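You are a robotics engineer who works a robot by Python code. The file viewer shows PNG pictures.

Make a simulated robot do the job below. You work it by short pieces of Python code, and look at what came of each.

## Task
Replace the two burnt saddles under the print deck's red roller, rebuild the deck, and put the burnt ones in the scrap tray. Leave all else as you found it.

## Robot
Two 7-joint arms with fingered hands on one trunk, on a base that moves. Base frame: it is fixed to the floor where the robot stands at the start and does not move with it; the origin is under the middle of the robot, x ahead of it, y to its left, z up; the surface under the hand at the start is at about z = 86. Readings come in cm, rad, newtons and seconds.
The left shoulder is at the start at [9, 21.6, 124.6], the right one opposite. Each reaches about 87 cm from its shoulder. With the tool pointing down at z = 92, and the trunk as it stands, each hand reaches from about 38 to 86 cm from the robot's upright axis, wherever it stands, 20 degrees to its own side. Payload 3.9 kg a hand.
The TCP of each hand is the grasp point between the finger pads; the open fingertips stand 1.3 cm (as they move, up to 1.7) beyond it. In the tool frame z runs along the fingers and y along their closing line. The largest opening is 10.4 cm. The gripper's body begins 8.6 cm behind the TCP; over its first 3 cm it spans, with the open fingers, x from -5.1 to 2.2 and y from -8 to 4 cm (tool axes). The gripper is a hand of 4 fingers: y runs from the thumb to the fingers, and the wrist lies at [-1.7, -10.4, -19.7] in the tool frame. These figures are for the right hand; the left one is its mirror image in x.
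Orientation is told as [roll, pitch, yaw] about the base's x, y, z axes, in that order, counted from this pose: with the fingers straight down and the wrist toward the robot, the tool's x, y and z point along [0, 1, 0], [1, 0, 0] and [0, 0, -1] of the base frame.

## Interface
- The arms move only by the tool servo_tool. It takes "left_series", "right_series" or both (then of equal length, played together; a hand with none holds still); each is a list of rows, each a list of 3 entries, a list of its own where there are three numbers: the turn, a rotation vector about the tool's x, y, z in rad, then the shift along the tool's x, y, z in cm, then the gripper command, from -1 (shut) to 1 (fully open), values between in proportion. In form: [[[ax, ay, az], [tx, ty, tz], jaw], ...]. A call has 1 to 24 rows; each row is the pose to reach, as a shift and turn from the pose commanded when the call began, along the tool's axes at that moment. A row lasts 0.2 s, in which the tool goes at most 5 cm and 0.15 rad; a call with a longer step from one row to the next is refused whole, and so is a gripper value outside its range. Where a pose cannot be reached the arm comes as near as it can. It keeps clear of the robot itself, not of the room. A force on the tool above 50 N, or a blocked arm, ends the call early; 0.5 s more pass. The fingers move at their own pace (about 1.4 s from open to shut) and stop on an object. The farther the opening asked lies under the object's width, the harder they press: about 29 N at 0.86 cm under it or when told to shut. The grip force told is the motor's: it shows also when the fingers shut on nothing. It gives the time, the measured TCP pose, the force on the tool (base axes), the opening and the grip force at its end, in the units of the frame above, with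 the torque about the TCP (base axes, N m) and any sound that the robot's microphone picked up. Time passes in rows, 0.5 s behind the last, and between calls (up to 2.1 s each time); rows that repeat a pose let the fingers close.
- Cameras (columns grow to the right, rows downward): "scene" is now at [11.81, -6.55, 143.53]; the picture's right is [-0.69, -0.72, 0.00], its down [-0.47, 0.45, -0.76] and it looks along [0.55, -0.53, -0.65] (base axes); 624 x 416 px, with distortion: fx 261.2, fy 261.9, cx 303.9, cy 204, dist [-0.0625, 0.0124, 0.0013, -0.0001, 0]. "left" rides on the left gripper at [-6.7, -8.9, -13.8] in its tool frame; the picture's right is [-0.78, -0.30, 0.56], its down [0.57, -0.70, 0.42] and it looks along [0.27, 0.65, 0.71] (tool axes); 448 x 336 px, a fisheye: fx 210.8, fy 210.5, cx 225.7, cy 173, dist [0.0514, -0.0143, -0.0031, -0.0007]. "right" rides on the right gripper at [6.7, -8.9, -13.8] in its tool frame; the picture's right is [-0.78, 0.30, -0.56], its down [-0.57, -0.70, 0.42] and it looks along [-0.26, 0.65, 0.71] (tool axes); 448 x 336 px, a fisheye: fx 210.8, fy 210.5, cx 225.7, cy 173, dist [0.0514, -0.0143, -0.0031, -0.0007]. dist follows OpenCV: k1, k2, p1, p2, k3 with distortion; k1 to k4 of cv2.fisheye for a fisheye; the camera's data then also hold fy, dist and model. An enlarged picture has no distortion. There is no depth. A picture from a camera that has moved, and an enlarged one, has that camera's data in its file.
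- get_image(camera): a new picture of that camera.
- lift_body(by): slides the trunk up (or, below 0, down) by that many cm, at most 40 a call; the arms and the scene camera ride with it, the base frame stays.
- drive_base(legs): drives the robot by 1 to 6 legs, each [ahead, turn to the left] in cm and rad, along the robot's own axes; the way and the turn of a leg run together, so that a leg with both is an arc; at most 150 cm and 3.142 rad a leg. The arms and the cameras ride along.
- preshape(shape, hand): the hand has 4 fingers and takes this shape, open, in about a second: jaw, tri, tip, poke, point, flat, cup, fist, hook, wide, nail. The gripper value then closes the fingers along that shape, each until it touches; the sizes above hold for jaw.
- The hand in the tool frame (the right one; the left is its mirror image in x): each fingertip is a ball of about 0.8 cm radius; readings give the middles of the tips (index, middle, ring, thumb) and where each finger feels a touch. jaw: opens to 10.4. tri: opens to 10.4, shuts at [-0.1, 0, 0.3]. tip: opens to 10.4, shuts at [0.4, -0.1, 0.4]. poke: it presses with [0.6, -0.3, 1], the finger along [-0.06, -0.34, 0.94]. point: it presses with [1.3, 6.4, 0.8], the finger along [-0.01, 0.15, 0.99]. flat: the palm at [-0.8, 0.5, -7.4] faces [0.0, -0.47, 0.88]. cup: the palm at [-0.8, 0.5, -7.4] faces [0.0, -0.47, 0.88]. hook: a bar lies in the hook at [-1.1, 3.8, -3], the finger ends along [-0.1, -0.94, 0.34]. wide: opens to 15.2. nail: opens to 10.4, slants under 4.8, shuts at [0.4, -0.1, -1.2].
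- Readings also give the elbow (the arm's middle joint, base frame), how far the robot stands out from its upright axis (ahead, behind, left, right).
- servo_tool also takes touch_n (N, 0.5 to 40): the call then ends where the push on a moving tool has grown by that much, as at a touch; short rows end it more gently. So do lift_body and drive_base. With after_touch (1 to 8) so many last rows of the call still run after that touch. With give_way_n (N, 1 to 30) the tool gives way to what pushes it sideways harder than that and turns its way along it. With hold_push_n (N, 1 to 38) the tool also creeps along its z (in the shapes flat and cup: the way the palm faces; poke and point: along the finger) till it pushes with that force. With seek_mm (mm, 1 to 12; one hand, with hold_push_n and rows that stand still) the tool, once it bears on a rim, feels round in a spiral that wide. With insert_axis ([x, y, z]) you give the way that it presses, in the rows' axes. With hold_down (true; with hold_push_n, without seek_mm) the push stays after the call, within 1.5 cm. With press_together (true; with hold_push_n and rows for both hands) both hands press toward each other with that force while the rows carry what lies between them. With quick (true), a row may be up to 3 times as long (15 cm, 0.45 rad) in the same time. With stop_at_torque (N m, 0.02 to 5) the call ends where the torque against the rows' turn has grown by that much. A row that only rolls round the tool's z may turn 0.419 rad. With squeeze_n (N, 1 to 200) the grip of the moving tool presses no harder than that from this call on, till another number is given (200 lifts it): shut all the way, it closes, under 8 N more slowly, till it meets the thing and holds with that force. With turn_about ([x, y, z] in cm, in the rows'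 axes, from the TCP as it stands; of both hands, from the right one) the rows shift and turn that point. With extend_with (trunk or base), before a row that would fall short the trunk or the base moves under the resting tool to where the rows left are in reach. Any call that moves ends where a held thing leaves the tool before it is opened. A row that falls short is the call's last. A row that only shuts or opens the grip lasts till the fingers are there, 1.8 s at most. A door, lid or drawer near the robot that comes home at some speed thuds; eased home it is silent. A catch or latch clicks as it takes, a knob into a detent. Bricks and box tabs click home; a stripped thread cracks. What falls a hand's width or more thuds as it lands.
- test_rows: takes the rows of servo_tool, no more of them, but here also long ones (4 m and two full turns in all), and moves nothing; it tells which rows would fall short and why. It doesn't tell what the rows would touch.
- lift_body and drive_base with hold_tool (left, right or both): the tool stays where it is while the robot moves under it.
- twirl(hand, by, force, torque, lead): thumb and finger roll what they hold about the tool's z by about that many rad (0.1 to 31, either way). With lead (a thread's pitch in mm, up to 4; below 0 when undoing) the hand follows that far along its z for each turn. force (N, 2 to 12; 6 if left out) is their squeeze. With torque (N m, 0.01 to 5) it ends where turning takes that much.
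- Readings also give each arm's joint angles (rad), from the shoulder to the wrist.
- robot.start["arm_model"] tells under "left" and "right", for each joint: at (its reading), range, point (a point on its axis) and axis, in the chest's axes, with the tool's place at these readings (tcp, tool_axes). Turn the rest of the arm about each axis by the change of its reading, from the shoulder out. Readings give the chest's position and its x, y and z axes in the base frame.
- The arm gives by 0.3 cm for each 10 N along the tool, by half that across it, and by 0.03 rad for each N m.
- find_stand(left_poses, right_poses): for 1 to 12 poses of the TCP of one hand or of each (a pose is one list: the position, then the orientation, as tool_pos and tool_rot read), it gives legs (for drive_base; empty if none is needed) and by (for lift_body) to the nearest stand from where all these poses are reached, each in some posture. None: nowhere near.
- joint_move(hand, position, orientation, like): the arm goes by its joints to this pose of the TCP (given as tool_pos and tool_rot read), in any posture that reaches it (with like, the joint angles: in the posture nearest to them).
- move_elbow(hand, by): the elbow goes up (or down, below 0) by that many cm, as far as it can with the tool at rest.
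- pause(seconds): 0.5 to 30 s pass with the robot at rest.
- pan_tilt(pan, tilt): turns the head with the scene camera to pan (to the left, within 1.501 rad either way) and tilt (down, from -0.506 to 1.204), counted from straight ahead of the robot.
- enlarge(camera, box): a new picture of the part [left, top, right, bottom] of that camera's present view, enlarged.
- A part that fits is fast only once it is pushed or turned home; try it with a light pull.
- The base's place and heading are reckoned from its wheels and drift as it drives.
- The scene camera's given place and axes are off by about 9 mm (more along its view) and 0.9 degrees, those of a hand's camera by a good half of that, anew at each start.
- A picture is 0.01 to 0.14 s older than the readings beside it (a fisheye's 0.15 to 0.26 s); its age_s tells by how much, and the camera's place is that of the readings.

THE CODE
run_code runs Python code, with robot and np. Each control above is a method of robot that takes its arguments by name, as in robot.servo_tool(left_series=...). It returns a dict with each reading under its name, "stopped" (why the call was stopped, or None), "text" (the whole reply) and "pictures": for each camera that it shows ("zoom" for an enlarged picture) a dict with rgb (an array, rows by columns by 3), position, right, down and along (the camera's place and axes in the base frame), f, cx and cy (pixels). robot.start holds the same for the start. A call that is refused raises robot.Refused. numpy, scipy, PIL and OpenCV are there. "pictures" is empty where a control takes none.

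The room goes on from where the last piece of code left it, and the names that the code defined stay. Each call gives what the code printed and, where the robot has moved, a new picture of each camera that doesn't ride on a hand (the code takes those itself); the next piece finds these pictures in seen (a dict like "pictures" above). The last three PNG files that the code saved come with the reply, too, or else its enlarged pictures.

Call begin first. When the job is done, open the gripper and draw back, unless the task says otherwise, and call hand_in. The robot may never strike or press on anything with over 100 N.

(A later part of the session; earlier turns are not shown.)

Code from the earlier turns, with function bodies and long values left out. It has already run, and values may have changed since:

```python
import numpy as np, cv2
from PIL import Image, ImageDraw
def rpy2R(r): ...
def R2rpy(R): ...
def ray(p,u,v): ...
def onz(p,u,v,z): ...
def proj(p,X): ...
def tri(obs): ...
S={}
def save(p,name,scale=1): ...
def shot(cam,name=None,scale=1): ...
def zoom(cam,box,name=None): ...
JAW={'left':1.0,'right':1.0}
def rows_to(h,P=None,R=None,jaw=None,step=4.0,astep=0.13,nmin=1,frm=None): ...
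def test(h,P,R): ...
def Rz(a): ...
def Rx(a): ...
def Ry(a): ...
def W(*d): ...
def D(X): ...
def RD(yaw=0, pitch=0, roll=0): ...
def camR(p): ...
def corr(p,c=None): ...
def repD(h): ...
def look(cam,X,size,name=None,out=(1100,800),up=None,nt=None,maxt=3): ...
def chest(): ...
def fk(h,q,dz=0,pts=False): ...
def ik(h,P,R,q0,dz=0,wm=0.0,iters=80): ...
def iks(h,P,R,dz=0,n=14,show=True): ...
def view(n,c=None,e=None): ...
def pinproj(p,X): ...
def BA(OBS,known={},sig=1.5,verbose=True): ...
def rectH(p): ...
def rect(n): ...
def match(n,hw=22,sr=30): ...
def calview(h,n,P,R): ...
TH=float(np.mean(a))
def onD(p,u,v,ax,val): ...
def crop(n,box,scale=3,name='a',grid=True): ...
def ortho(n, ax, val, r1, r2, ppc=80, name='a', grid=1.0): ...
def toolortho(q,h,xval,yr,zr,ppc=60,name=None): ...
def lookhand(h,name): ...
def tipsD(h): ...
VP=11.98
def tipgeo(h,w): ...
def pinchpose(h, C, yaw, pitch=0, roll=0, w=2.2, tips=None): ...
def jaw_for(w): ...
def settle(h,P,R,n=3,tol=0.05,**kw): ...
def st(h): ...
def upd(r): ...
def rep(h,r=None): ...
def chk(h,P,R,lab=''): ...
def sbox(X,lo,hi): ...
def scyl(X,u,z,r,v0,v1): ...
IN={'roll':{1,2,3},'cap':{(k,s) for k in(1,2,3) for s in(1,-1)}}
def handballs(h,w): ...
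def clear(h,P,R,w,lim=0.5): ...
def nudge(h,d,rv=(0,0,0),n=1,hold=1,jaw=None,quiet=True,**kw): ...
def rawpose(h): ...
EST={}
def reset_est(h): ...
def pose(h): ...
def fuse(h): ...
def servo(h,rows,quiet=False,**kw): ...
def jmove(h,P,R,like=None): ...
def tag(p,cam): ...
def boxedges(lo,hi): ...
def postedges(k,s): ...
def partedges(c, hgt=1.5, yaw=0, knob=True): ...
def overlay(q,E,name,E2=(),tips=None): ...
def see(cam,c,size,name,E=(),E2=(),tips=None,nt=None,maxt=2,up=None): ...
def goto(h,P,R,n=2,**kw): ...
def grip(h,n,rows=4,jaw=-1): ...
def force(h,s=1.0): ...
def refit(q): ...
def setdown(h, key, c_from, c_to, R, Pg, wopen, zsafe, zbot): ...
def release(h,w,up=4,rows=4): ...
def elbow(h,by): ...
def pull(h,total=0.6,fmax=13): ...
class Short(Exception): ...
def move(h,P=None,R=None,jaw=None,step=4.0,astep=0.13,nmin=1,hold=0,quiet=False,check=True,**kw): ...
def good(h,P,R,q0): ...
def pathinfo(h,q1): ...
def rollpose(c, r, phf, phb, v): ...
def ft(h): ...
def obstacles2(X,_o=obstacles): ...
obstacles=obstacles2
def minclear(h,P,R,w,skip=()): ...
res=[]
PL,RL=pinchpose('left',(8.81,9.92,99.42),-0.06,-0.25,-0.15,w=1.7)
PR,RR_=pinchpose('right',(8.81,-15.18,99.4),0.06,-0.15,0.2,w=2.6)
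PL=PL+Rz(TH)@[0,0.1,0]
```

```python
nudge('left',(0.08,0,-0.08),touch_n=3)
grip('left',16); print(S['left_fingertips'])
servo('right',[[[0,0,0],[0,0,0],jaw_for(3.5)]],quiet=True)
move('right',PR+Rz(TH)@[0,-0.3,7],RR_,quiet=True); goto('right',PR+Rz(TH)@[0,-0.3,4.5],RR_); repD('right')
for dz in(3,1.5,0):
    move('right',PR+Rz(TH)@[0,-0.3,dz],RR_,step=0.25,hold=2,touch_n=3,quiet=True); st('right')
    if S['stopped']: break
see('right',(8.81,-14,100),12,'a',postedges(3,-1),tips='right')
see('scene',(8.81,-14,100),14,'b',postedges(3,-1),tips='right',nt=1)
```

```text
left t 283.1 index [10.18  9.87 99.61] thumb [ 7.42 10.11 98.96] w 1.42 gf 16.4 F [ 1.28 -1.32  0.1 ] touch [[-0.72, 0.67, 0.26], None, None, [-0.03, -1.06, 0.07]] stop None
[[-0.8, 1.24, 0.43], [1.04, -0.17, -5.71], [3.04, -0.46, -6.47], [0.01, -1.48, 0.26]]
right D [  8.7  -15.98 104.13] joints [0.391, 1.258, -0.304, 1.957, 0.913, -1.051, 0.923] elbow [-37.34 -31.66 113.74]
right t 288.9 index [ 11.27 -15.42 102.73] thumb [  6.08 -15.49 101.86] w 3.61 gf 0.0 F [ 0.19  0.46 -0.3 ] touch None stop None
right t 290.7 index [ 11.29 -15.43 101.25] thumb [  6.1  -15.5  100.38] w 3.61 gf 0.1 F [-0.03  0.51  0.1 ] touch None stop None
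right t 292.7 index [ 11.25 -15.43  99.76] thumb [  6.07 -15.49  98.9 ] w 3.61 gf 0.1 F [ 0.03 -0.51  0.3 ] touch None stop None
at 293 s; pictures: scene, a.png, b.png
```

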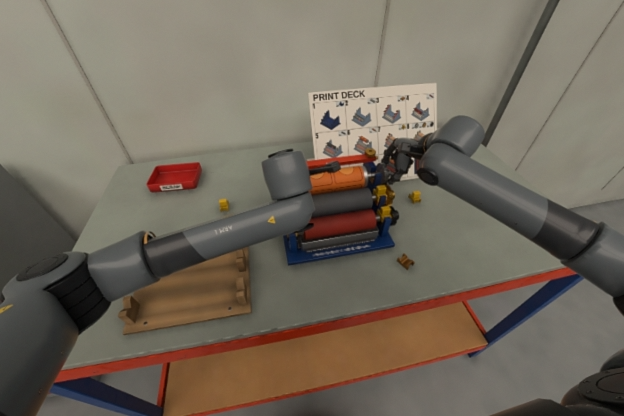

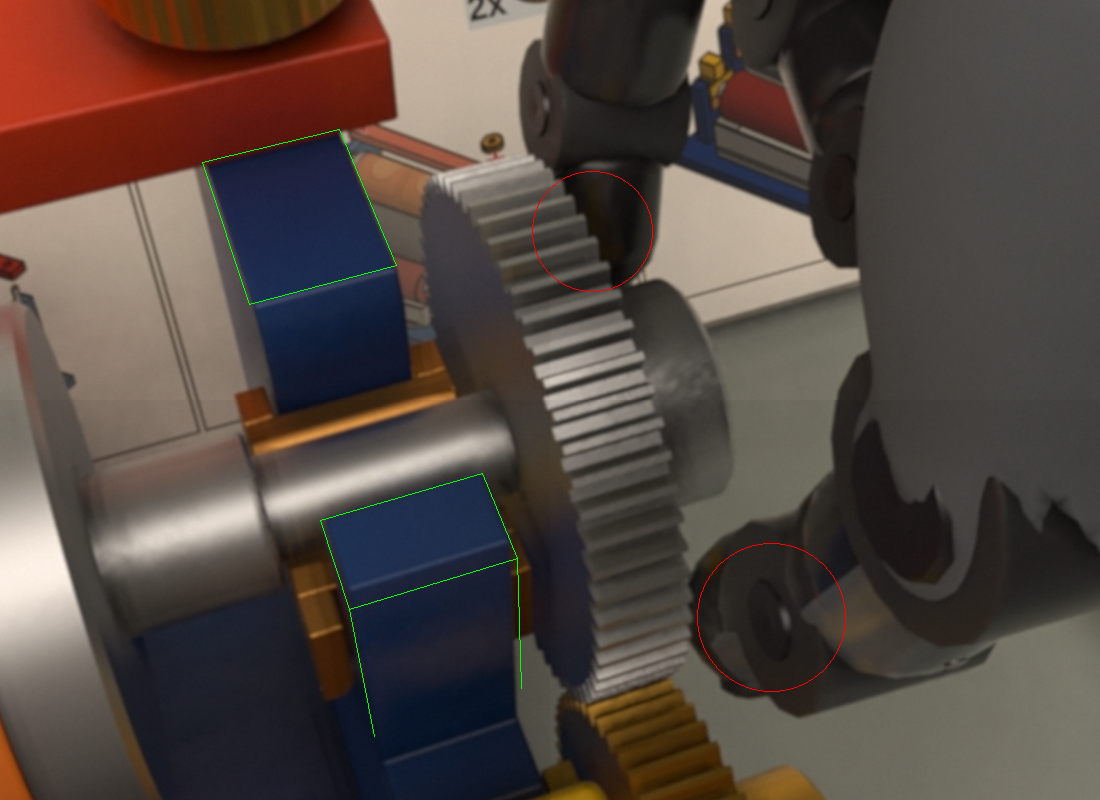

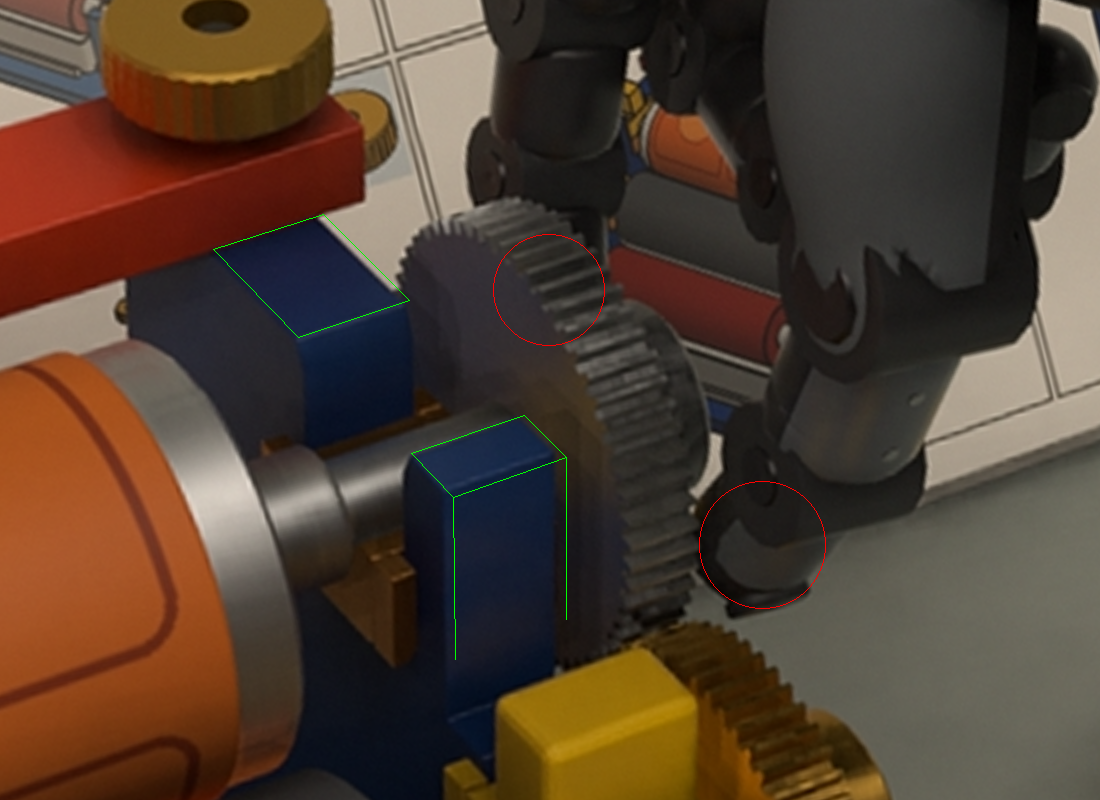

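```python
nudge('right',(0.1,0,-0.08))
servo('right',[[[0,0,0],[0,0,0],jaw_for(3.0)]]*3,quiet=True)
nudge('right',(0,0.7,0),n=10,touch_n=1.8); st('right')
grip('right',16); print(S['right_fingertips']); st('left')
see('scene',(8.81,-14,100),14,'b',postedges(3,-1),tips='right',nt=1)
```

```text
right t 296.8 D [  8.78 -15.61  99.53] F [ 0.15 -2.13  0.7 ] w 2.95 gf 0.1 touch [[1.48, 2.07, 0.61], None, None, [0.74, -2.45, 0.49]] stop stopped in row 8 (right hand): the force on the tool changed by as much as was asked; the commanded pose now lies on the row's line, as far along as the tool got
right t 296.8 index [ 11.13 -15.01  99.68] thumb [  6.52 -15.1   98.89] w 2.95 gf 0.1 F [ 0.15 -2.13  0.7 ] touch [[1.48, 2.07, 0.61], None, None, [0.74, -2.45, 0.49]] stop stopped in row 8 (right hand): the force on the tool changed by as much as was asked; the commanded pose now lies on the row's line, as far along as the tool got
right t 298.7 index [ 10.43 -15.05  99.44] thumb [  6.97 -15.31  98.9 ] w 1.96 gf 15.6 F [-0.41 -2.38 -1.9 ] touch [[0.73, 1.31, 0.3], None, None, [-0.03, -1.21, 0.1]] stop None
[[0.75, 1.51, 0.42], [-1.11, -0.34, -5.72], [-3.04, -0.6, -6.36], [-0.1, -1.89, 0.31]]
left t 298.7 index [10.18  9.87 99.61] thumb [ 7.42 10.11 98.96] w 1.21 gf 15.9 F [-2.33 -0.2  -0.7 ] touch [[-0.7, 0.69, 0.25], None, None, [-0.14, -1.04, 0.13]] stop None
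at 299 s; pictures: scene, b.png
```

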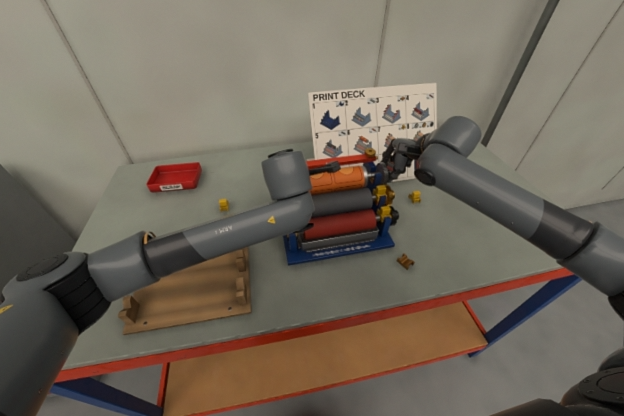

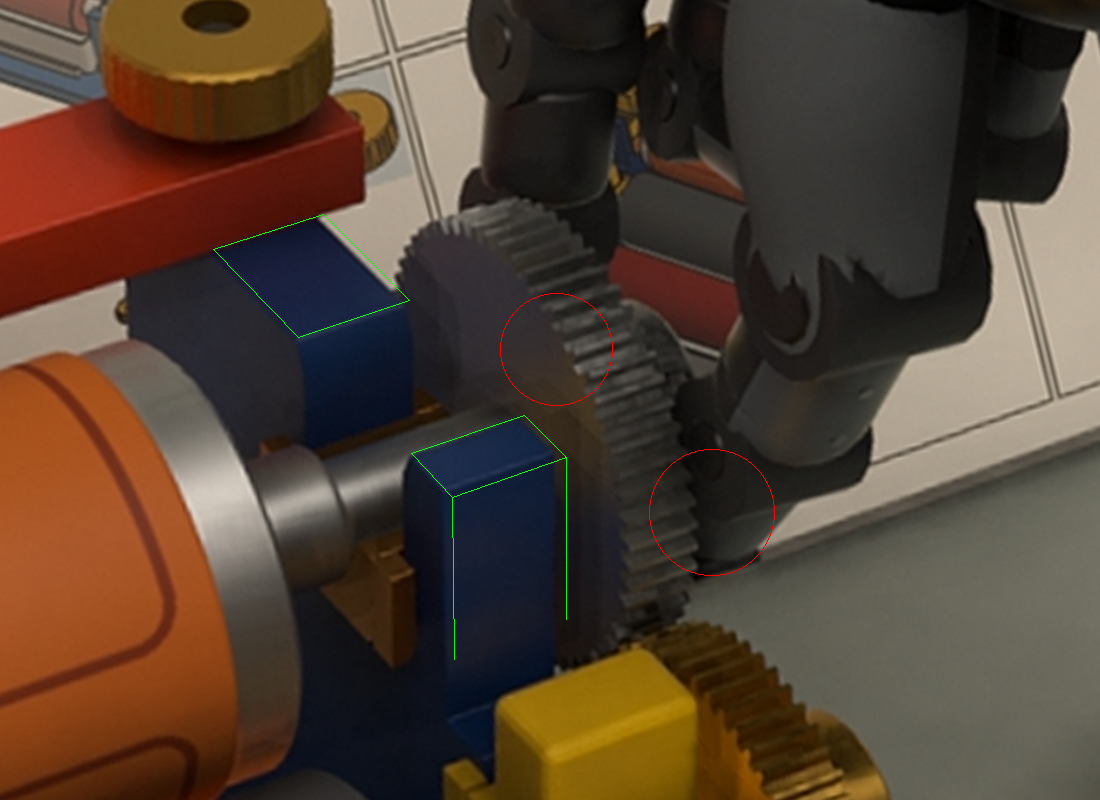

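```python
src12=r'''
def both(dl,dr=None,n=1,hold=1,ease=False,test=False,**kw):
    dr=dl if dr is None else dr; ser={}
    for h,d in(('left',dl),('right',dr)):
        P,R=pose(h); d=R.T@(Rz(TH)@np.array(d,float))
        ss=[(i/n) for i in range(1,n+1)]
        if ease: ss=[0.5-0.5*np.cos(np.pi*s) for s in ss]
        rows=[[[0,0,0],(d*s).tolist(),float(JAW[h])] for s in ss]; ser[h]=rows+[rows[-1]]*hold
    if test:
        tx=robot.test_rows(left_series=ser['left'],right_series=ser['right'])['text']
        if not tx.startswith('every'): raise Short(tx)
    old={h:S[h+'_tool_pos'] for h in ser}
    r=upd(robot.servo_tool(left_series=ser['left'],right_series=ser['right'],**kw))
    for h in ser:
        if r['stopped']: reset_est(h)
        else:
            P,R,vp,vr=EST[h]; d=np.array(ser[h][-1][1]); EST[h]=[P+R@d,R,vp+(0.004*np.linalg.norm(d))**2+0.02**2,vr+0.0004**2]
            if old[h]!=S[h+'_tool_pos']: fuse(h)
    print('L',D(pose('left')[0]),ft('left')[0],S['left_grip_width'],S['left_grip_force'],'| R',D(pose('right')[0]),ft('right')[0],S['right_grip_width'],S['right_grip_force'],r['stopped'] or '')
    return r
'''
exec(src12)
GO=dict(L=pose('left'),R=pose('right'))
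for i in range(6):
    both((0,0,0.17),hold=3)
    if S['stopped'] or S['left_grip_width']<0.8 or S['right_grip_width']<1.5: break
st('left'); st('right')
see('right',(8.81,-13,100.5),12,'a',postedges(3,-1),tips='right')
see('left',(8.81,10,100.5),12,'b',postedges(3,1),tips='left')
```

```text
L [ 8.77 10.44 99.7 ] [-1.4   1.39 -1.7 ] 1.2 16.0 | R [  8.87 -15.61  99.61] [-0.12 -1.89 -3.7 ] 1.96 15.6 
L [ 8.78 10.42 99.82] [-2.49 -0.35 -5.1 ] 1.18 16.0 | R [  8.92 -15.61  99.79] [ 0.55  0.66 -4.7 ] 1.96 15.8 
L [ 8.85 10.44 99.93] [-0.92  1.52 -6.4 ] 1.17 16.6 | R [  8.92 -15.61  99.94] [ 0.93 -0.79 -7.4 ] 1.96 16.1 
L [  8.89  10.45 100.04] [-0.53  2.03 -7.2 ] 1.17 16.1 | R [  8.9  -15.6  100.09] [ 0.8  -1.86 -8.2 ] 1.91 16.2 
L [  8.88  10.45 100.15] [-0.61  1.91 -8.3 ] 1.17 15.9 | R [  8.93 -15.57 100.23] [ 0.52 -1.21 -7.4 ] 1.91 16.0 
L [  8.88  10.46 100.29] [-1.59  1.34 -6.9 ] 1.17 16.5 | R [  8.92 -15.54 100.39] [ 0.23 -1.28 -7.2 ] 1.91 15.9 
left t 304.1 index [ 10.31   9.88 100.33] thumb [ 7.55 10.12 99.68] w 1.17 gf 16.5 F [-1.59  1.34 -6.9 ] touch [[-0.67, 0.72, 0.3], None, None, [-0.13, -0.95, 0.24]] stop None
right t 304.1 index [ 10.56 -15.   100.35] thumb [  7.11 -15.25  99.82] w 1.91 gf 15.9 F [ 0.23 -1.28 -7.2 ] touch [[0.82, 1.26, 0.4], None, None, [-0.01, -1.32, 0.2]] stop None
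at 304 s; pictures: scene, a.png, b.png
```

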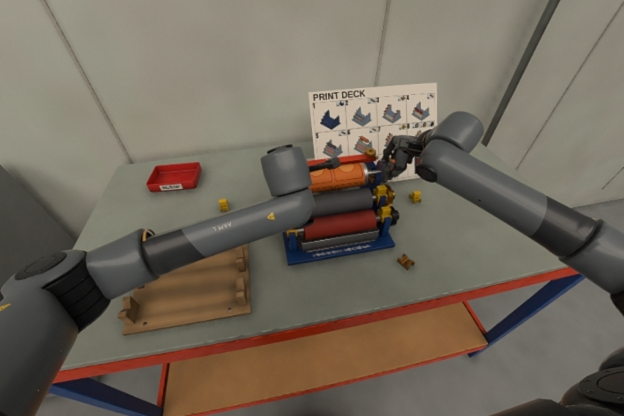

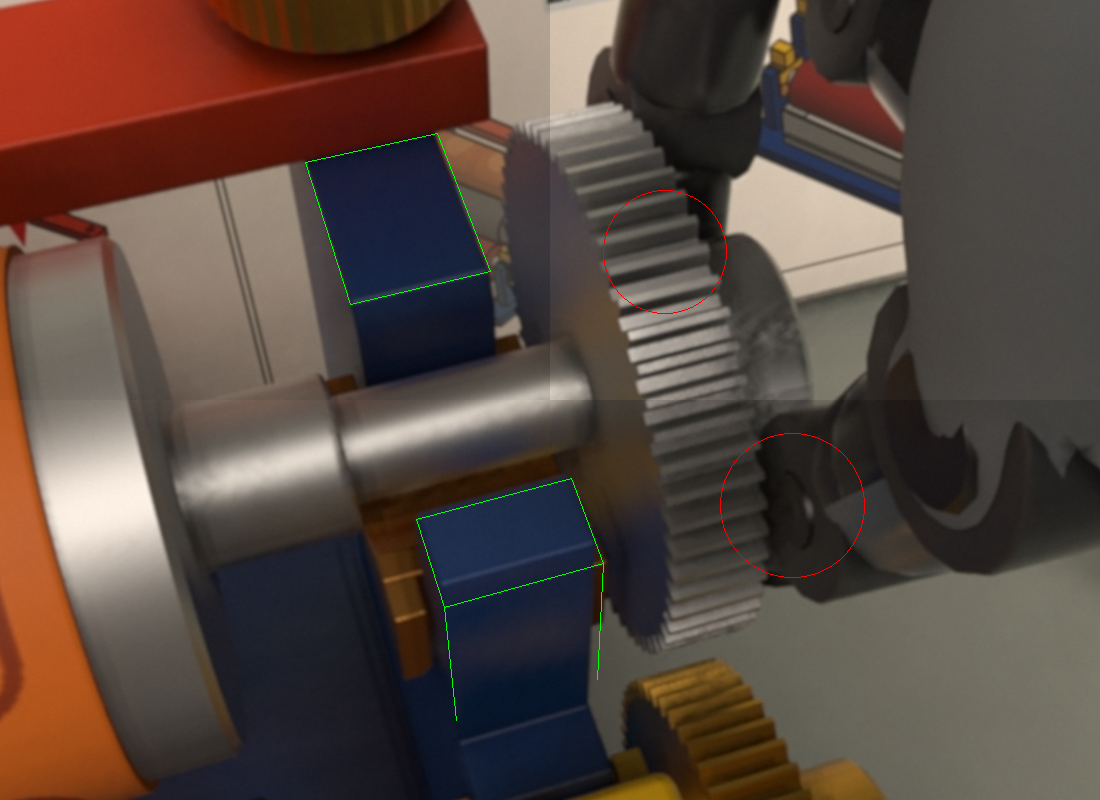

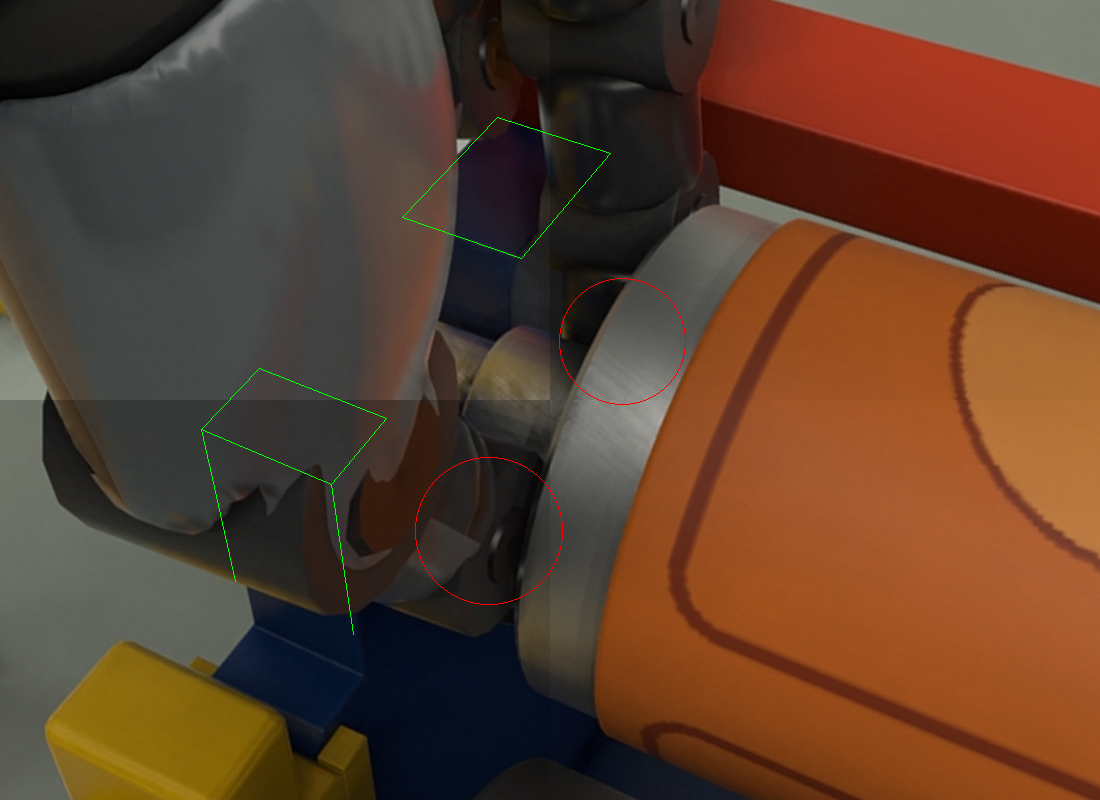

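```python
qa=see('right',(8.81,-13,100.5),12,'a',nt=1); qb=see('left',(8.81,10,100.5),12,'b',nt=1)
both((0,0,0),hold=3,squeeze_n=20)
upd(robot.pause(seconds=10)); st('left'); st('right')
qa2=see('right',(8.81,-13,100.5),12,'a',nt=1); qb2=see('left',(8.81,10,100.5),12,'b',nt=1)
def blend(q1,q2,name):
    g1=cv2.cvtColor(q1['rgb'],cv2.COLOR_RGB2GRAY); g2=cv2.cvtColor(q2['rgb'],cv2.COLOR_RGB2GRAY)
    Image.fromarray(np.stack([g1,g2,g2],2)).save(name+'.png')
blend(qa,qa2,'a'); blend(qb,qb2,'b')
print(S['left_fingertips'],S['right_fingertips'])
```

```text
L [  8.89  10.46 100.26] [-0.15  0.58 -7.3 ] 1.14 20.2 | R [  8.92 -15.54 100.39] [ 0.2  -2.33 -6.7 ] 1.85 19.7 
left t 315.0 index [ 10.31   9.89 100.31] thumb [ 7.55 10.12 99.66] w 1.14 gf 19.8 F [-0.43  1.64 -7.7 ] touch [[-0.65, 0.67, 0.28], None, None, [-0.09, -1.01, 0.17]] stop None
right t 315.0 index [ 10.56 -15.   100.35] thumb [  7.22 -15.1   99.85] w 1.84 gf 19.5 F [ 0.42 -2.37 -7.  ] touch [[0.83, 1.23, 0.42], None, None, [0.08, -1.34, 0.22]] stop None
[[-0.8, 1.24, 0.43], [1.04, -0.17, -5.71], [2.95, -0.41, -6.54], [0.01, -1.48, 0.26]] [[0.75, 1.51, 0.42], [-1.03, -0.22, -5.72], [-3.03, -0.43, -6.37], [0.07, -1.8, 0.33]]
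at 315 s; pictures: scene, a.png, b.png
```

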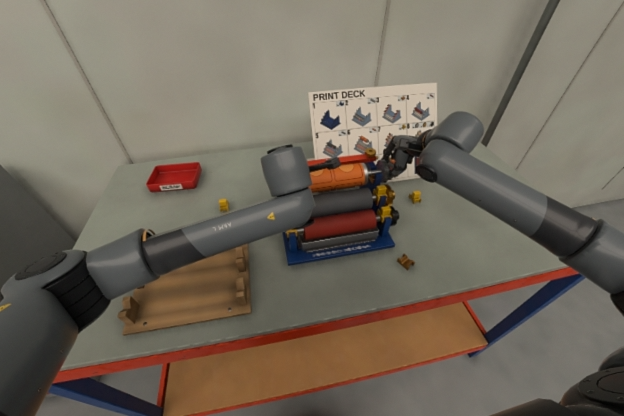

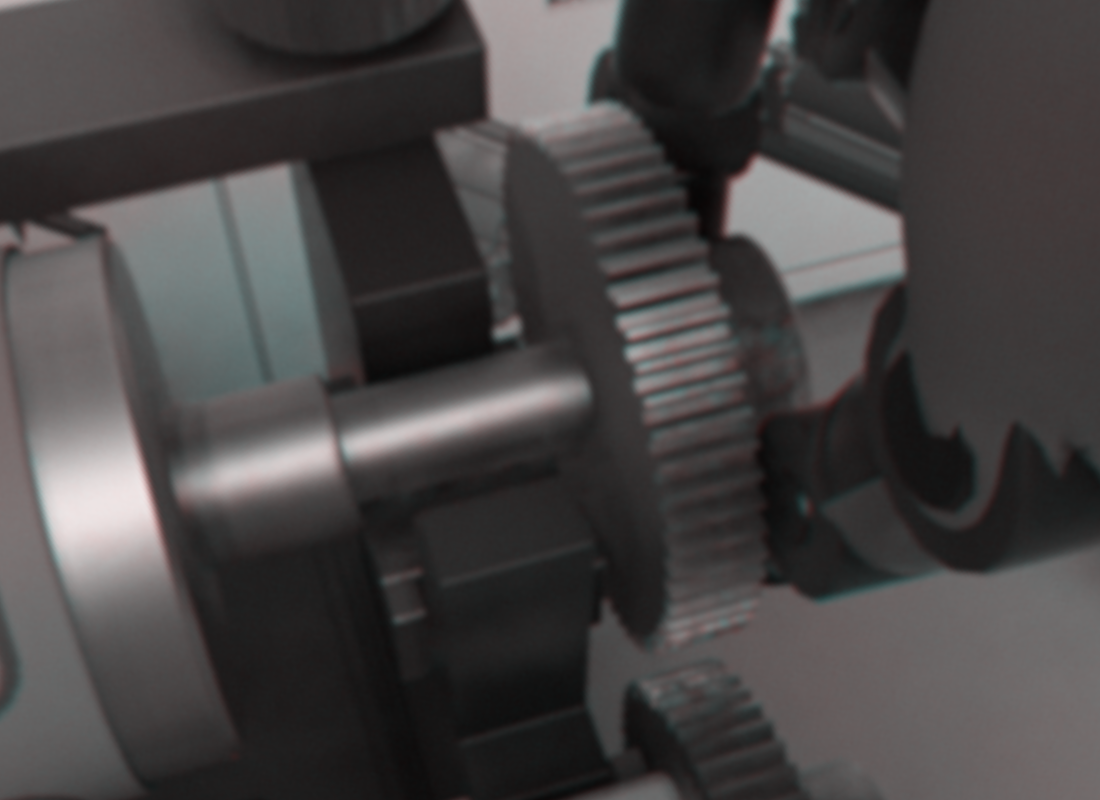

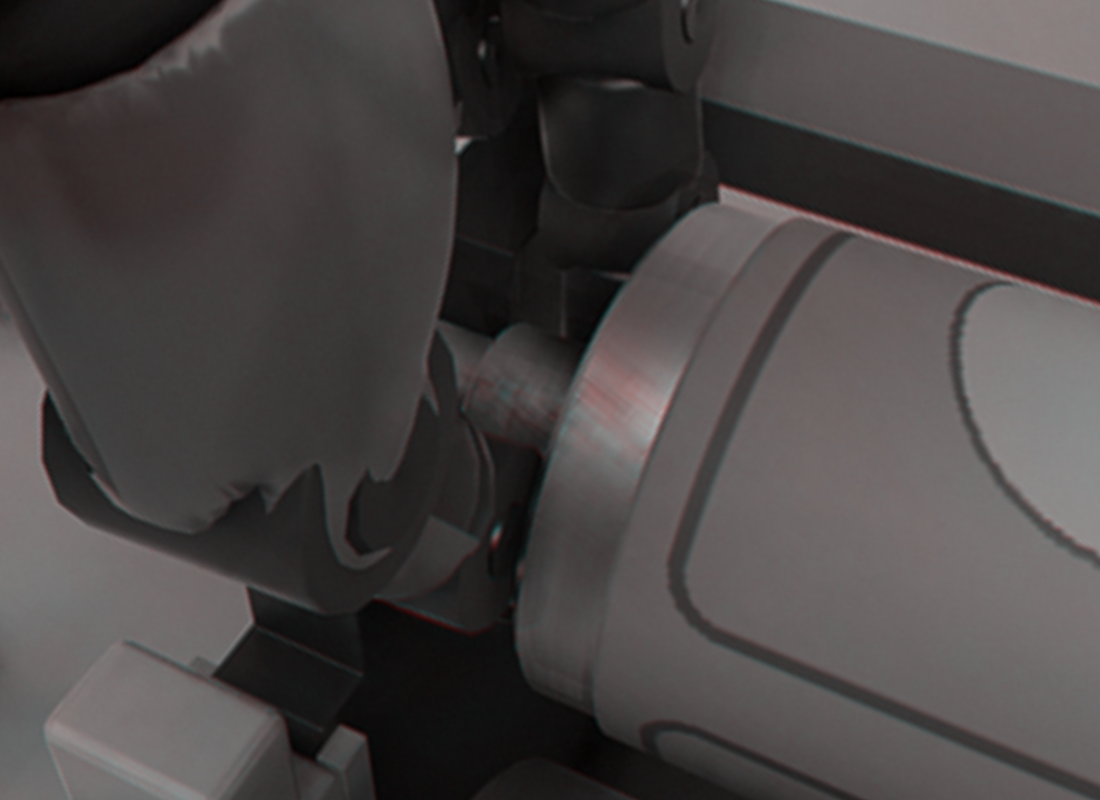

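```python
def testpath(wps):
    ser={}
    for h in('left','right'):
        P,R=pose(h); rows=[]; a=np.zeros(3)
        for b,n in wps:
            b=np.array(b,float)
            for i in range(1,n+1): rows.append([[0,0,0],(R.T@(Rz(TH)@(a+(b-a)*i/n))).tolist(),-1.0])
            a=b
        ser[h]=rows
    print(robot.test_rows(left_series=ser['left'],right_series=ser['right'])['text'][:700])
testpath([((0,0,3),1),((-3.3,0,6),2),((-3.3,37.15,6),10),((-3.3,37.15,-9.9),5)])
testpath([((0,0,3),1),((-3.3,0,6),2),((-3.3,37.15,6),10),((-3.3,37.15,-2),2),((-11.8,37.15,-5),3),((-11.8,37.15,-9.9),2)])
print(S['left_joint angles'],S['right_joint angles'])
for h in('left','right'):
    P,R=pose(h)
    for d in [(-3.3,37.15,6),(-3.3,37.15,-9.9),(-11.8,37.15,-9.9)]: chk(h,P+Rz(TH)@d,R,str(d))
# outer extent of right hand
P,R=pose('right'); 
for pt in [(-5.1,4,-8.6),(-5.1,-8,-8.6),(-5.1,4,-11.6),(-5.1,-8,-11.6),(-4.2,4.2,-3),(-1.7,-10.4,-19.7)]: print(pt,D(P+R@pt)+[-3.3,37.15,-9.9])
```

```text
every row is in reach
left fingertips at the last pose, as now bent (base frame): [[58.8, -9.3, 90.6], [56.1, -6.1, 95.7], [56.0, -4.1, 96.0], [56.2, -8.4, 90.0]]
right fingertips at the last pose, as now bent (base frame): [[52.9, -33.5, 90.5], [49.2, -35.3, 95.7], [48.1, -37.0, 95.9], [49.5, -32.8, 89.9]]
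every row is in reach
left fingertips at the last pose, as now bent (base frame): [[50.6, -7.2, 90.6], [47.9, -4.0, 95.7], [47.8, -2.0, 96.0], [48.0, -6.2, 90.0]]
right fingertips at the last pose, as now bent (base frame): [[44.6, -31.3, 90.4], [41.0, -33.2, 95.6], [39.9, -34.9, 95.8], [41.3, -30.6, 89.8]]
[1.133, 0.457, -1.197, 1.676, 0.314, -1.424, 1.676] [0.349, 1.208, -0.344, 1.943, 0.822, -1.004, 0.944]
(-3.3, 37.15, 6) left [ 0.45  1.43 -0.48  2.14  0.75 -0.96  1.22] err 0.00 0.000 margin 0.38
(-3.3, 37.15, -9.9) left [ 0.21  1.07 -0.52  1.94  0.32 -0.82  1.17] err 0.00 0.000 margin 0.57
(-11.8, 37.15, -9.9) left [-0.12  1.23 -0.4   2.2   0.19 -0.78  1.35] err 0.00 0.000 margin 0.31
(-3.3, 37.15, 6) right [ 1.22  0.67 -1.12  1.92  0.6  -1.51  1.68] err 0.00 0.000 margin 0.50
(-3.3, 37.15, -9.9) right [ 0.63  0.3  -0.9   1.68 -0.01 -1.37  1.38] err 0.00 0.000 margin 0.64
(-11.8, 37.15, -9.9) right [ 0.36  0.2  -0.89  1.92 -0.26 -1.49  1.27] err 0.00 0.000 margin 0.52
(-5.1, 4, -8.6) [ 7.37 14.28 98.18]
(-5.1, -8, -8.6) [-4.34 16.35 96.6 ]
(-5.1, 4, -11.6) [  6.88  13.68 101.08]
(-5.1, -8, -11.6) [-4.84 15.75 99.5 ]
(-4.2, 4.2, -3) [ 8.63 16.23 93.  ]
(-1.7, -10.4, -19.7) [ -8.04  17.83 107.76]
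at 315 s; pictures: scene
```

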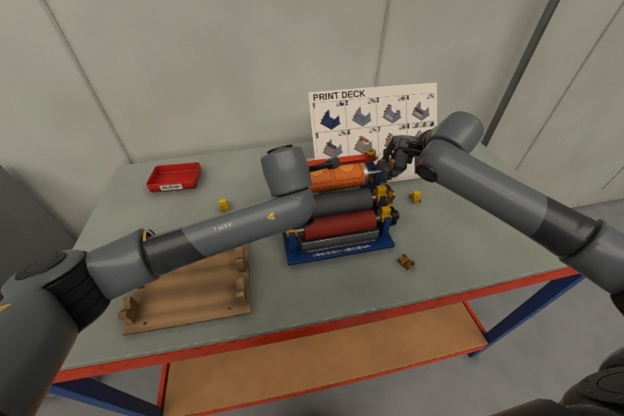

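```python
def ok2():
    return not S['stopped'] and S['left_grip_width']>0.9 and S['right_grip_width']>1.6
both((-0.15,0,0.5),n=3,touch_n=5)
for d in [(0,0,1.5),(0,0,1.5),(-3,0,2.3)]:
    if ok2(): both(d,n=8,ease=True,touch_n=5)
for d in [(-1,4,0),(-1,7,0),(-1,7,0)]:
    if ok2(): both(d,n=20,ease=True,touch_n=6)
print(S['left_joint angles'],S['right_joint angles'])
```

```text
L [  8.75  10.46 100.83] [ 0.34  1.85 -7.4 ] 1.14 20.1 | R [  8.78 -15.53 100.87] [ 0.15 -2.13 -6.5 ] 1.84 19.9 
L [  8.75  10.43 102.34] [ 0.86  1.47 -7.4 ] 1.14 19.9 | R [  8.8  -15.56 102.39] [-0.34 -1.85 -7.9 ] 1.84 20.1 
L [  8.74  10.42 103.88] [ 0.26  2.55 -7.8 ] 1.21 20.2 | R [  8.76 -15.57 103.96] [ 0.2  -2.74 -7.5 ] 1.84 19.9 
L [  5.72  10.43 106.21] [-0.44  2.06 -8.5 ] 1.21 20.1 | R [  5.71 -15.55 106.26] [-0.14 -2.62 -6.7 ] 1.82 20.3 
L [  4.71  14.44 106.24] [-0.1   2.35 -7.6 ] 1.16 19.6 | R [  4.66 -11.52 106.28] [-0.02 -2.69 -6.4 ] 1.82 19.7 
L [  3.68  21.43 106.23] [-0.54  0.89 -7.4 ] 1.15 20.5 | R [  3.67  -4.5  106.28] [-0.44 -1.46 -7.1 ] 1.81 20.5 
L [  2.67  28.45 106.22] [-0.73  2.39 -7.7 ] 1.16 20.1 | R [  2.63   2.5  106.28] [ 0.55 -1.3  -7.3 ] 1.81 20.3 
[0.85, 1.04, -0.887, 2.26, 0.463, -1.429, 1.532] [0.637, 1.051, -0.595, 2.272, 0.614, -1.44, 1.347]
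at 337 s; pictures: scene
```

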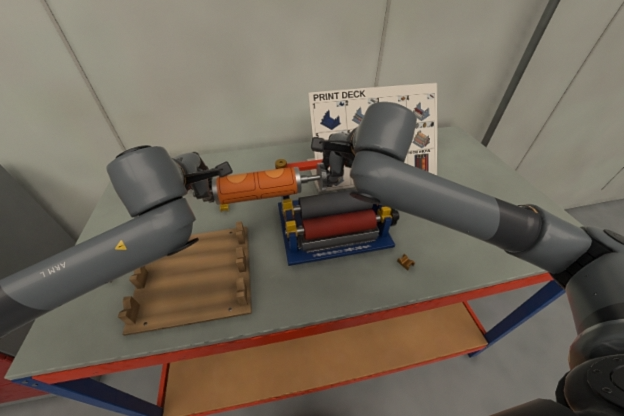

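```python
for d in [(0,7,0),(0,7,0),(0,5.13,0),(-2,0,-5),(-3.67,0,-5)]:
    if ok2(): both(d,n=20,ease=True,touch_n=6,test=True)
if ok2(): both((0,0,-2.8),n=10,ease=True,touch_n=5)
print(S['left_joint angles'],S['right_joint angles'])
def rackedges(u):
    E=[]
    for v0 in(25.15-.8,25.15+.8,49.15-.8,49.15+.8):
        c=[np.array([u+a,v0,z]) for a,z in((-2.2,86.8),(-2.2,90.85),(-1.25,90.85),(0,89.55),(1.25,90.85),(2.2,90.85),(2.2,86.8))]; E+=list(zip(c[:-1],c[1:]))
    return E
see('right',(-2.95,25,91.5),14,'a',rackedges(-2.95))
see('left',(-2.95,48,91.5),14,'b',rackedges(-2.95))
```

```text
L [  2.63  35.47 106.22] [ 0.24  3.79 -7.3 ] 1.16 20.2 | R [  2.6    9.51 106.32] [ 0.68 -1.79 -8.1 ] 1.8 20.0 
L [  2.62  42.48 106.24] [-0.15  0.58 -7.1 ] 1.16 19.5 | R [  2.57  16.51 106.25] [ 0.13 -0.48 -6.3 ] 1.8 20.0 
L [  2.7   47.62 106.31] [ 0.18  1.29 -7.  ] 1.16 19.8 | R [  2.54  21.64 106.2 ] [ 0.43  0.32 -6.8 ] 1.8 19.8 
L [  0.72  47.59 101.31] [-1.57  1.65 -7.3 ] 1.17 20.2 | R [  0.57  21.62 101.19] [ 0.24 -1.69 -6.9 ] 1.8 20.1 
L [-3.   47.57 96.31] [-0.67  0.96 -7.5 ] 1.16 20.1 | R [-3.07 21.64 96.22] [ 0.26  0.17 -6.9 ] 1.8 19.6 
L [-2.97 47.58 93.47] [-0.82 -0.01 -7.8 ] 1.16 20.2 | R [-3.09 21.63 93.41] [-0.46  0.19 -7.1 ] 1.8 20.4 
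[0.012, 1.511, -0.562, 2.246, 0.168, -0.712, 1.637] [0.773, 0.574, -1.201, 2.047, 0.115, -1.541, 1.728]
at 363 s; pictures: scene, a.png, b.png
```

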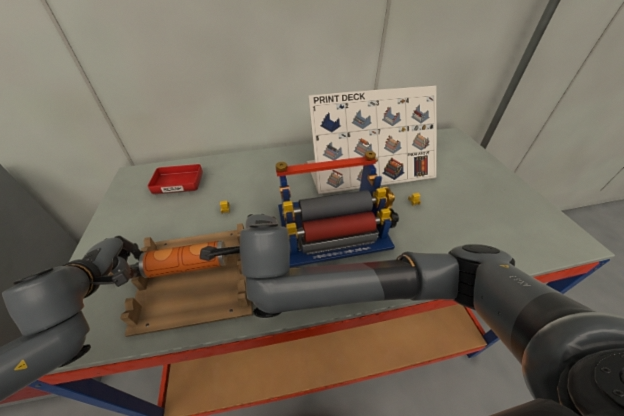

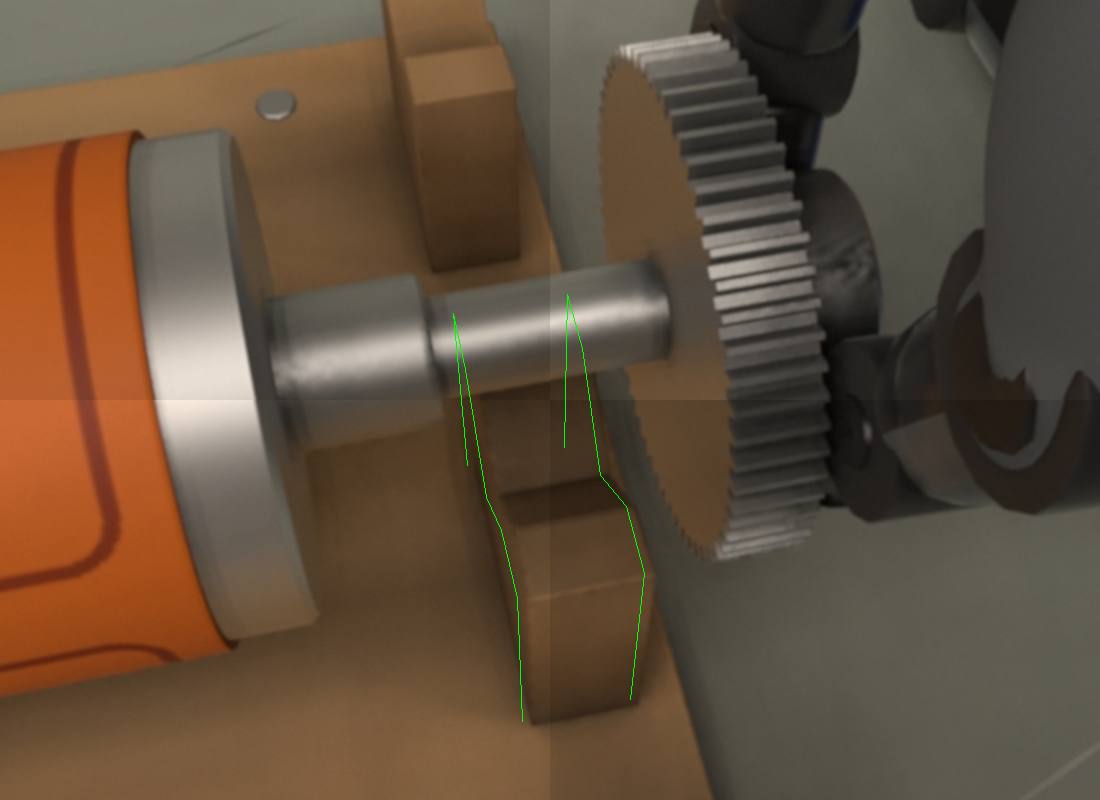

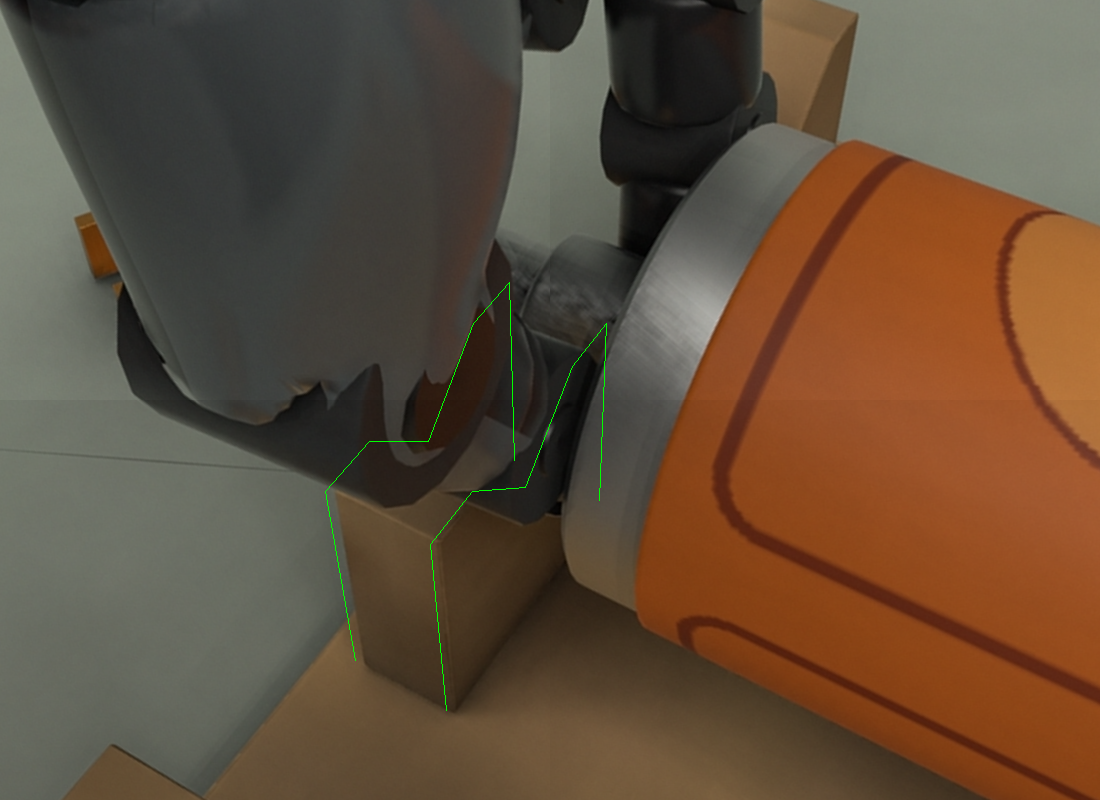

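```python
both((0.05,-0.15,-1.0),n=5,touch_n=3)
both((0,0,-1.3),n=8,touch_n=3)
def unload2(step=0.12,nmax=14):
    for i in range(nmax):
        fl,fr=ft('left')[0][2],ft('right')[0][2]
        if fl>-1.0 and fr>-1.0: return True
        both((0,0,-step if fl<-1.0 else 0),(0,0,-step if fr<-1.0 else 0),hold=3)
        if max(abs(ft('left')[0][:2]).max(),abs(ft('right')[0][:2]).max())>8: print('side force'); return False
    return False
print(unload2())
see('right',(-2.95,25,90.5),14,'a',rackedges(-2.95))
see('left',(-2.95,48,90.5),14,'b',rackedges(-2.95))
```

```text
L [-2.94 47.42 92.46] [ 0.28  0.9  -8.3 ] 1.16 20.3 | R [-3.03 21.47 92.41] [ 0.66 -0.55 -6.6 ] 1.8 20.0 
L [-2.95 47.38 91.13] [ 0.92  0.45 -7.6 ] 1.16 19.8 | R [-3.05 21.46 91.11] [ 0.77 -1.76 -7.2 ] 1.8 20.2 
L [-2.93 47.36 91.02] [ 0.22 -0.05 -7.7 ] 1.16 20.2 | R [-3.04 21.43 90.99] [-0.07 -0.12 -6.9 ] 1.8 20.3 
L [-2.94 47.38 90.9 ] [-0.84  1.23 -8.6 ] 1.16 20.0 | R [-3.03 21.42 90.84] [ 0.48 -1.43 -6.9 ] 1.8 20.0 
L [-2.93 47.37 90.79] [-0.42  0.82 -7.1 ] 1.16 19.5 | R [-3.02 21.41 90.72] [-0.98 -1.39 -5.3 ] 1.8 20.0 
L [-2.95 47.34 90.64] [-0.31  1.57 -6.1 ] 1.16 20.3 | R [-3.06 21.42 90.63] [-1.6  0.2 -4.7] 1.8 20.4 
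L [-2.98 47.33 90.53] [-0.16  0.99 -4.7 ] 1.17 20.5 | R [-3.08 21.41 90.58] [-0.87 -0.23 -3.8 ] 1.78 20.0 
L [-3.02 47.33 90.5 ] [ 0.15  1.8  -3.6 ] 1.13 19.9 | R [-3.1  21.4  90.53] [ 0.39 -2.28 -1.3 ] 1.78 19.7 
L [-3.05 47.33 90.47] [-0.76  4.45  0.4 ] 1.13 20.3 | R [-3.1  21.41 90.48] [ 2.14 -2.64  1.8 ] 1.84 19.8 
True
at 373 s; pictures: scene, a.png, b.png
```

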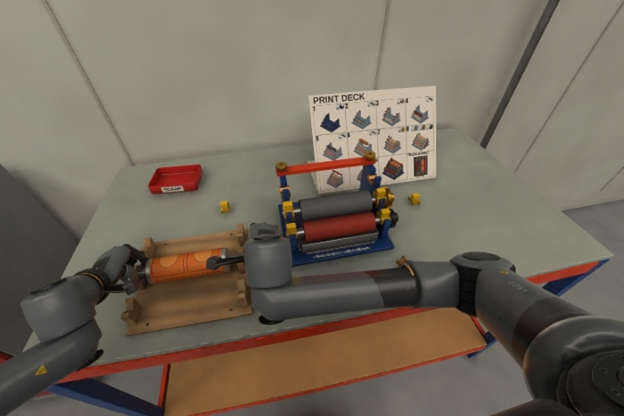

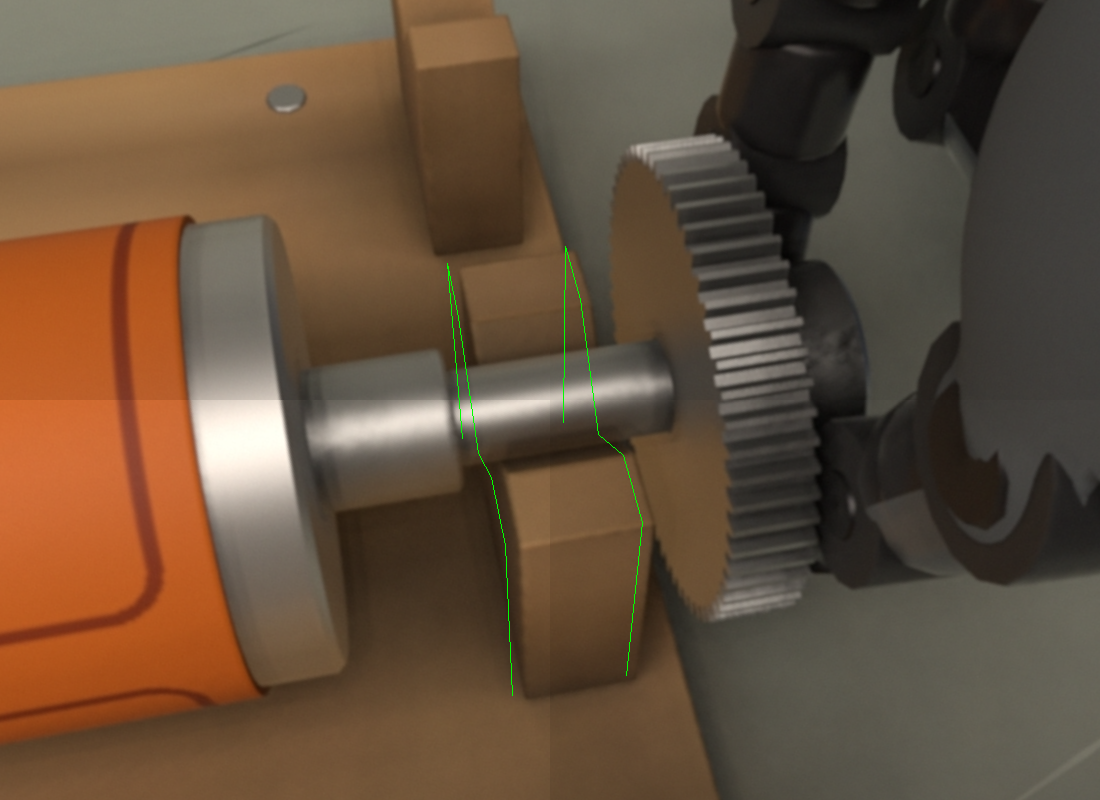

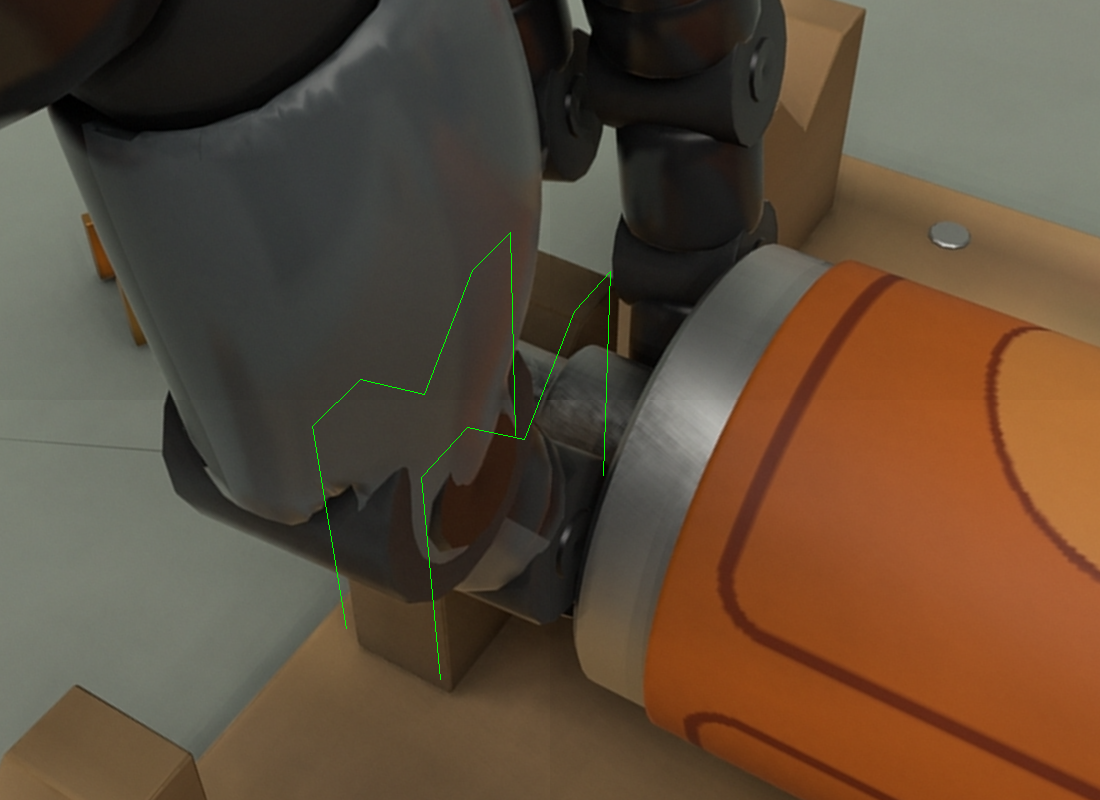

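```python
GO['Lr']=pose('left'); GO['Rr']=pose('right')
servo('right',[[[0,0,0],[0,0,0],jaw_for(3.5)]]*4,quiet=True); st('right')
servo('left',[[[0,0,0],[0,0,0],jaw_for(2.4)]]*4,quiet=True); st('left')
nudge('right',(0,-0.3,0)); nudge('right',(0,0,5),n=10,touch_n=3); st('right')
nudge('left',(0,0.08,0.3),touch_n=3); nudge('left',(0,0,4.5),n=12,touch_n=3); st('left')
IN['roll'].discard(3)
move('right',W(-3,21,108),quiet=True); move('right',W(-2,-22,108),quiet=True); repD('right')
move('left',W(2,44,104),quiet=True); repD('left')
# plan grey-left cap
for pt in(-0.25,-0.4):
  for ro in (0,-0.12,-0.2):
    P,R=pinchpose('left',(4.22,VP,98.65),-np.pi/2,pt,ro); print(pt,ro,end=''); clear('left',P,R,2.7)
```

```text
right t 376.8 index [-0.59 21.98 90.72] thumb [-5.72 21.79 89.86] w 3.47 gf 0.1 F [-0.86 -1.05  0.  ] touch [[1.53, 2.3, 0.56], None, None, [0.69, -2.76, 0.42]] stop None
left t 380.5 index [-1.09 46.89 90.72] thumb [-4.73 46.89 89.82] w 2.07 gf 0.0 F [0.21 0.37 0.2 ] touch None stop None
right t 383.8 index [-0.57 21.68 95.59] thumb [-5.63 21.55 94.72] w 3.47 gf 0.1 F [-0.14 -0.24  0.2 ] touch None stop None
left t 387.3 index [-0.96 47.07 95.47] thumb [-4.81 46.99 94.43] w 2.42 gf 0.0 F [-0.81  0.72  0.1 ] touch None stop None
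right D [ -2.08 -21.99 108.1 ] joints [-0.101, 1.098, 0.349, 2.217, 1.012, -1.269, 0.682] elbow [-46.6  -31.61 109.47]
left D [  2.06  43.94 103.95] joints [0.412, 1.463, -0.585, 2.271, 0.574, -0.965, 1.415] elbow [-41.38  67.29 119.07]
-0.25 0  clear [(-0.02, 'roller2', 'index'), (0.27, 'knob2+1', 'thumb')]
-0.25 -0.12  clear [(0.14, 'roller2', 'index'), (0.25, 'knob2+1', 'thumb'), (0.47, 'cap2+1', 'thumb')]
-0.25 -0.2  clear [(0.22, 'knob2+1', 'thumb'), (0.24, 'roller2', 'index'), (0.34, 'cap2+1', 'thumb')]
-0.4 0  clear [(-0.03, 'roller2', 'index'), (0.27, 'knob2+1', 'thumb')]
-0.4 -0.12  clear [(0.14, 'roller2', 'index'), (0.25, 'knob2+1', 'thumb'), (0.46, 'cap2+1', 'thumb')]
-0.4 -0.2  clear [(0.22, 'knob2+1', 'thumb'), (0.24, 'roller2', 'index'), (0.33, 'cap2+1', 'thumb')]
at 392 s; pictures: scene
```

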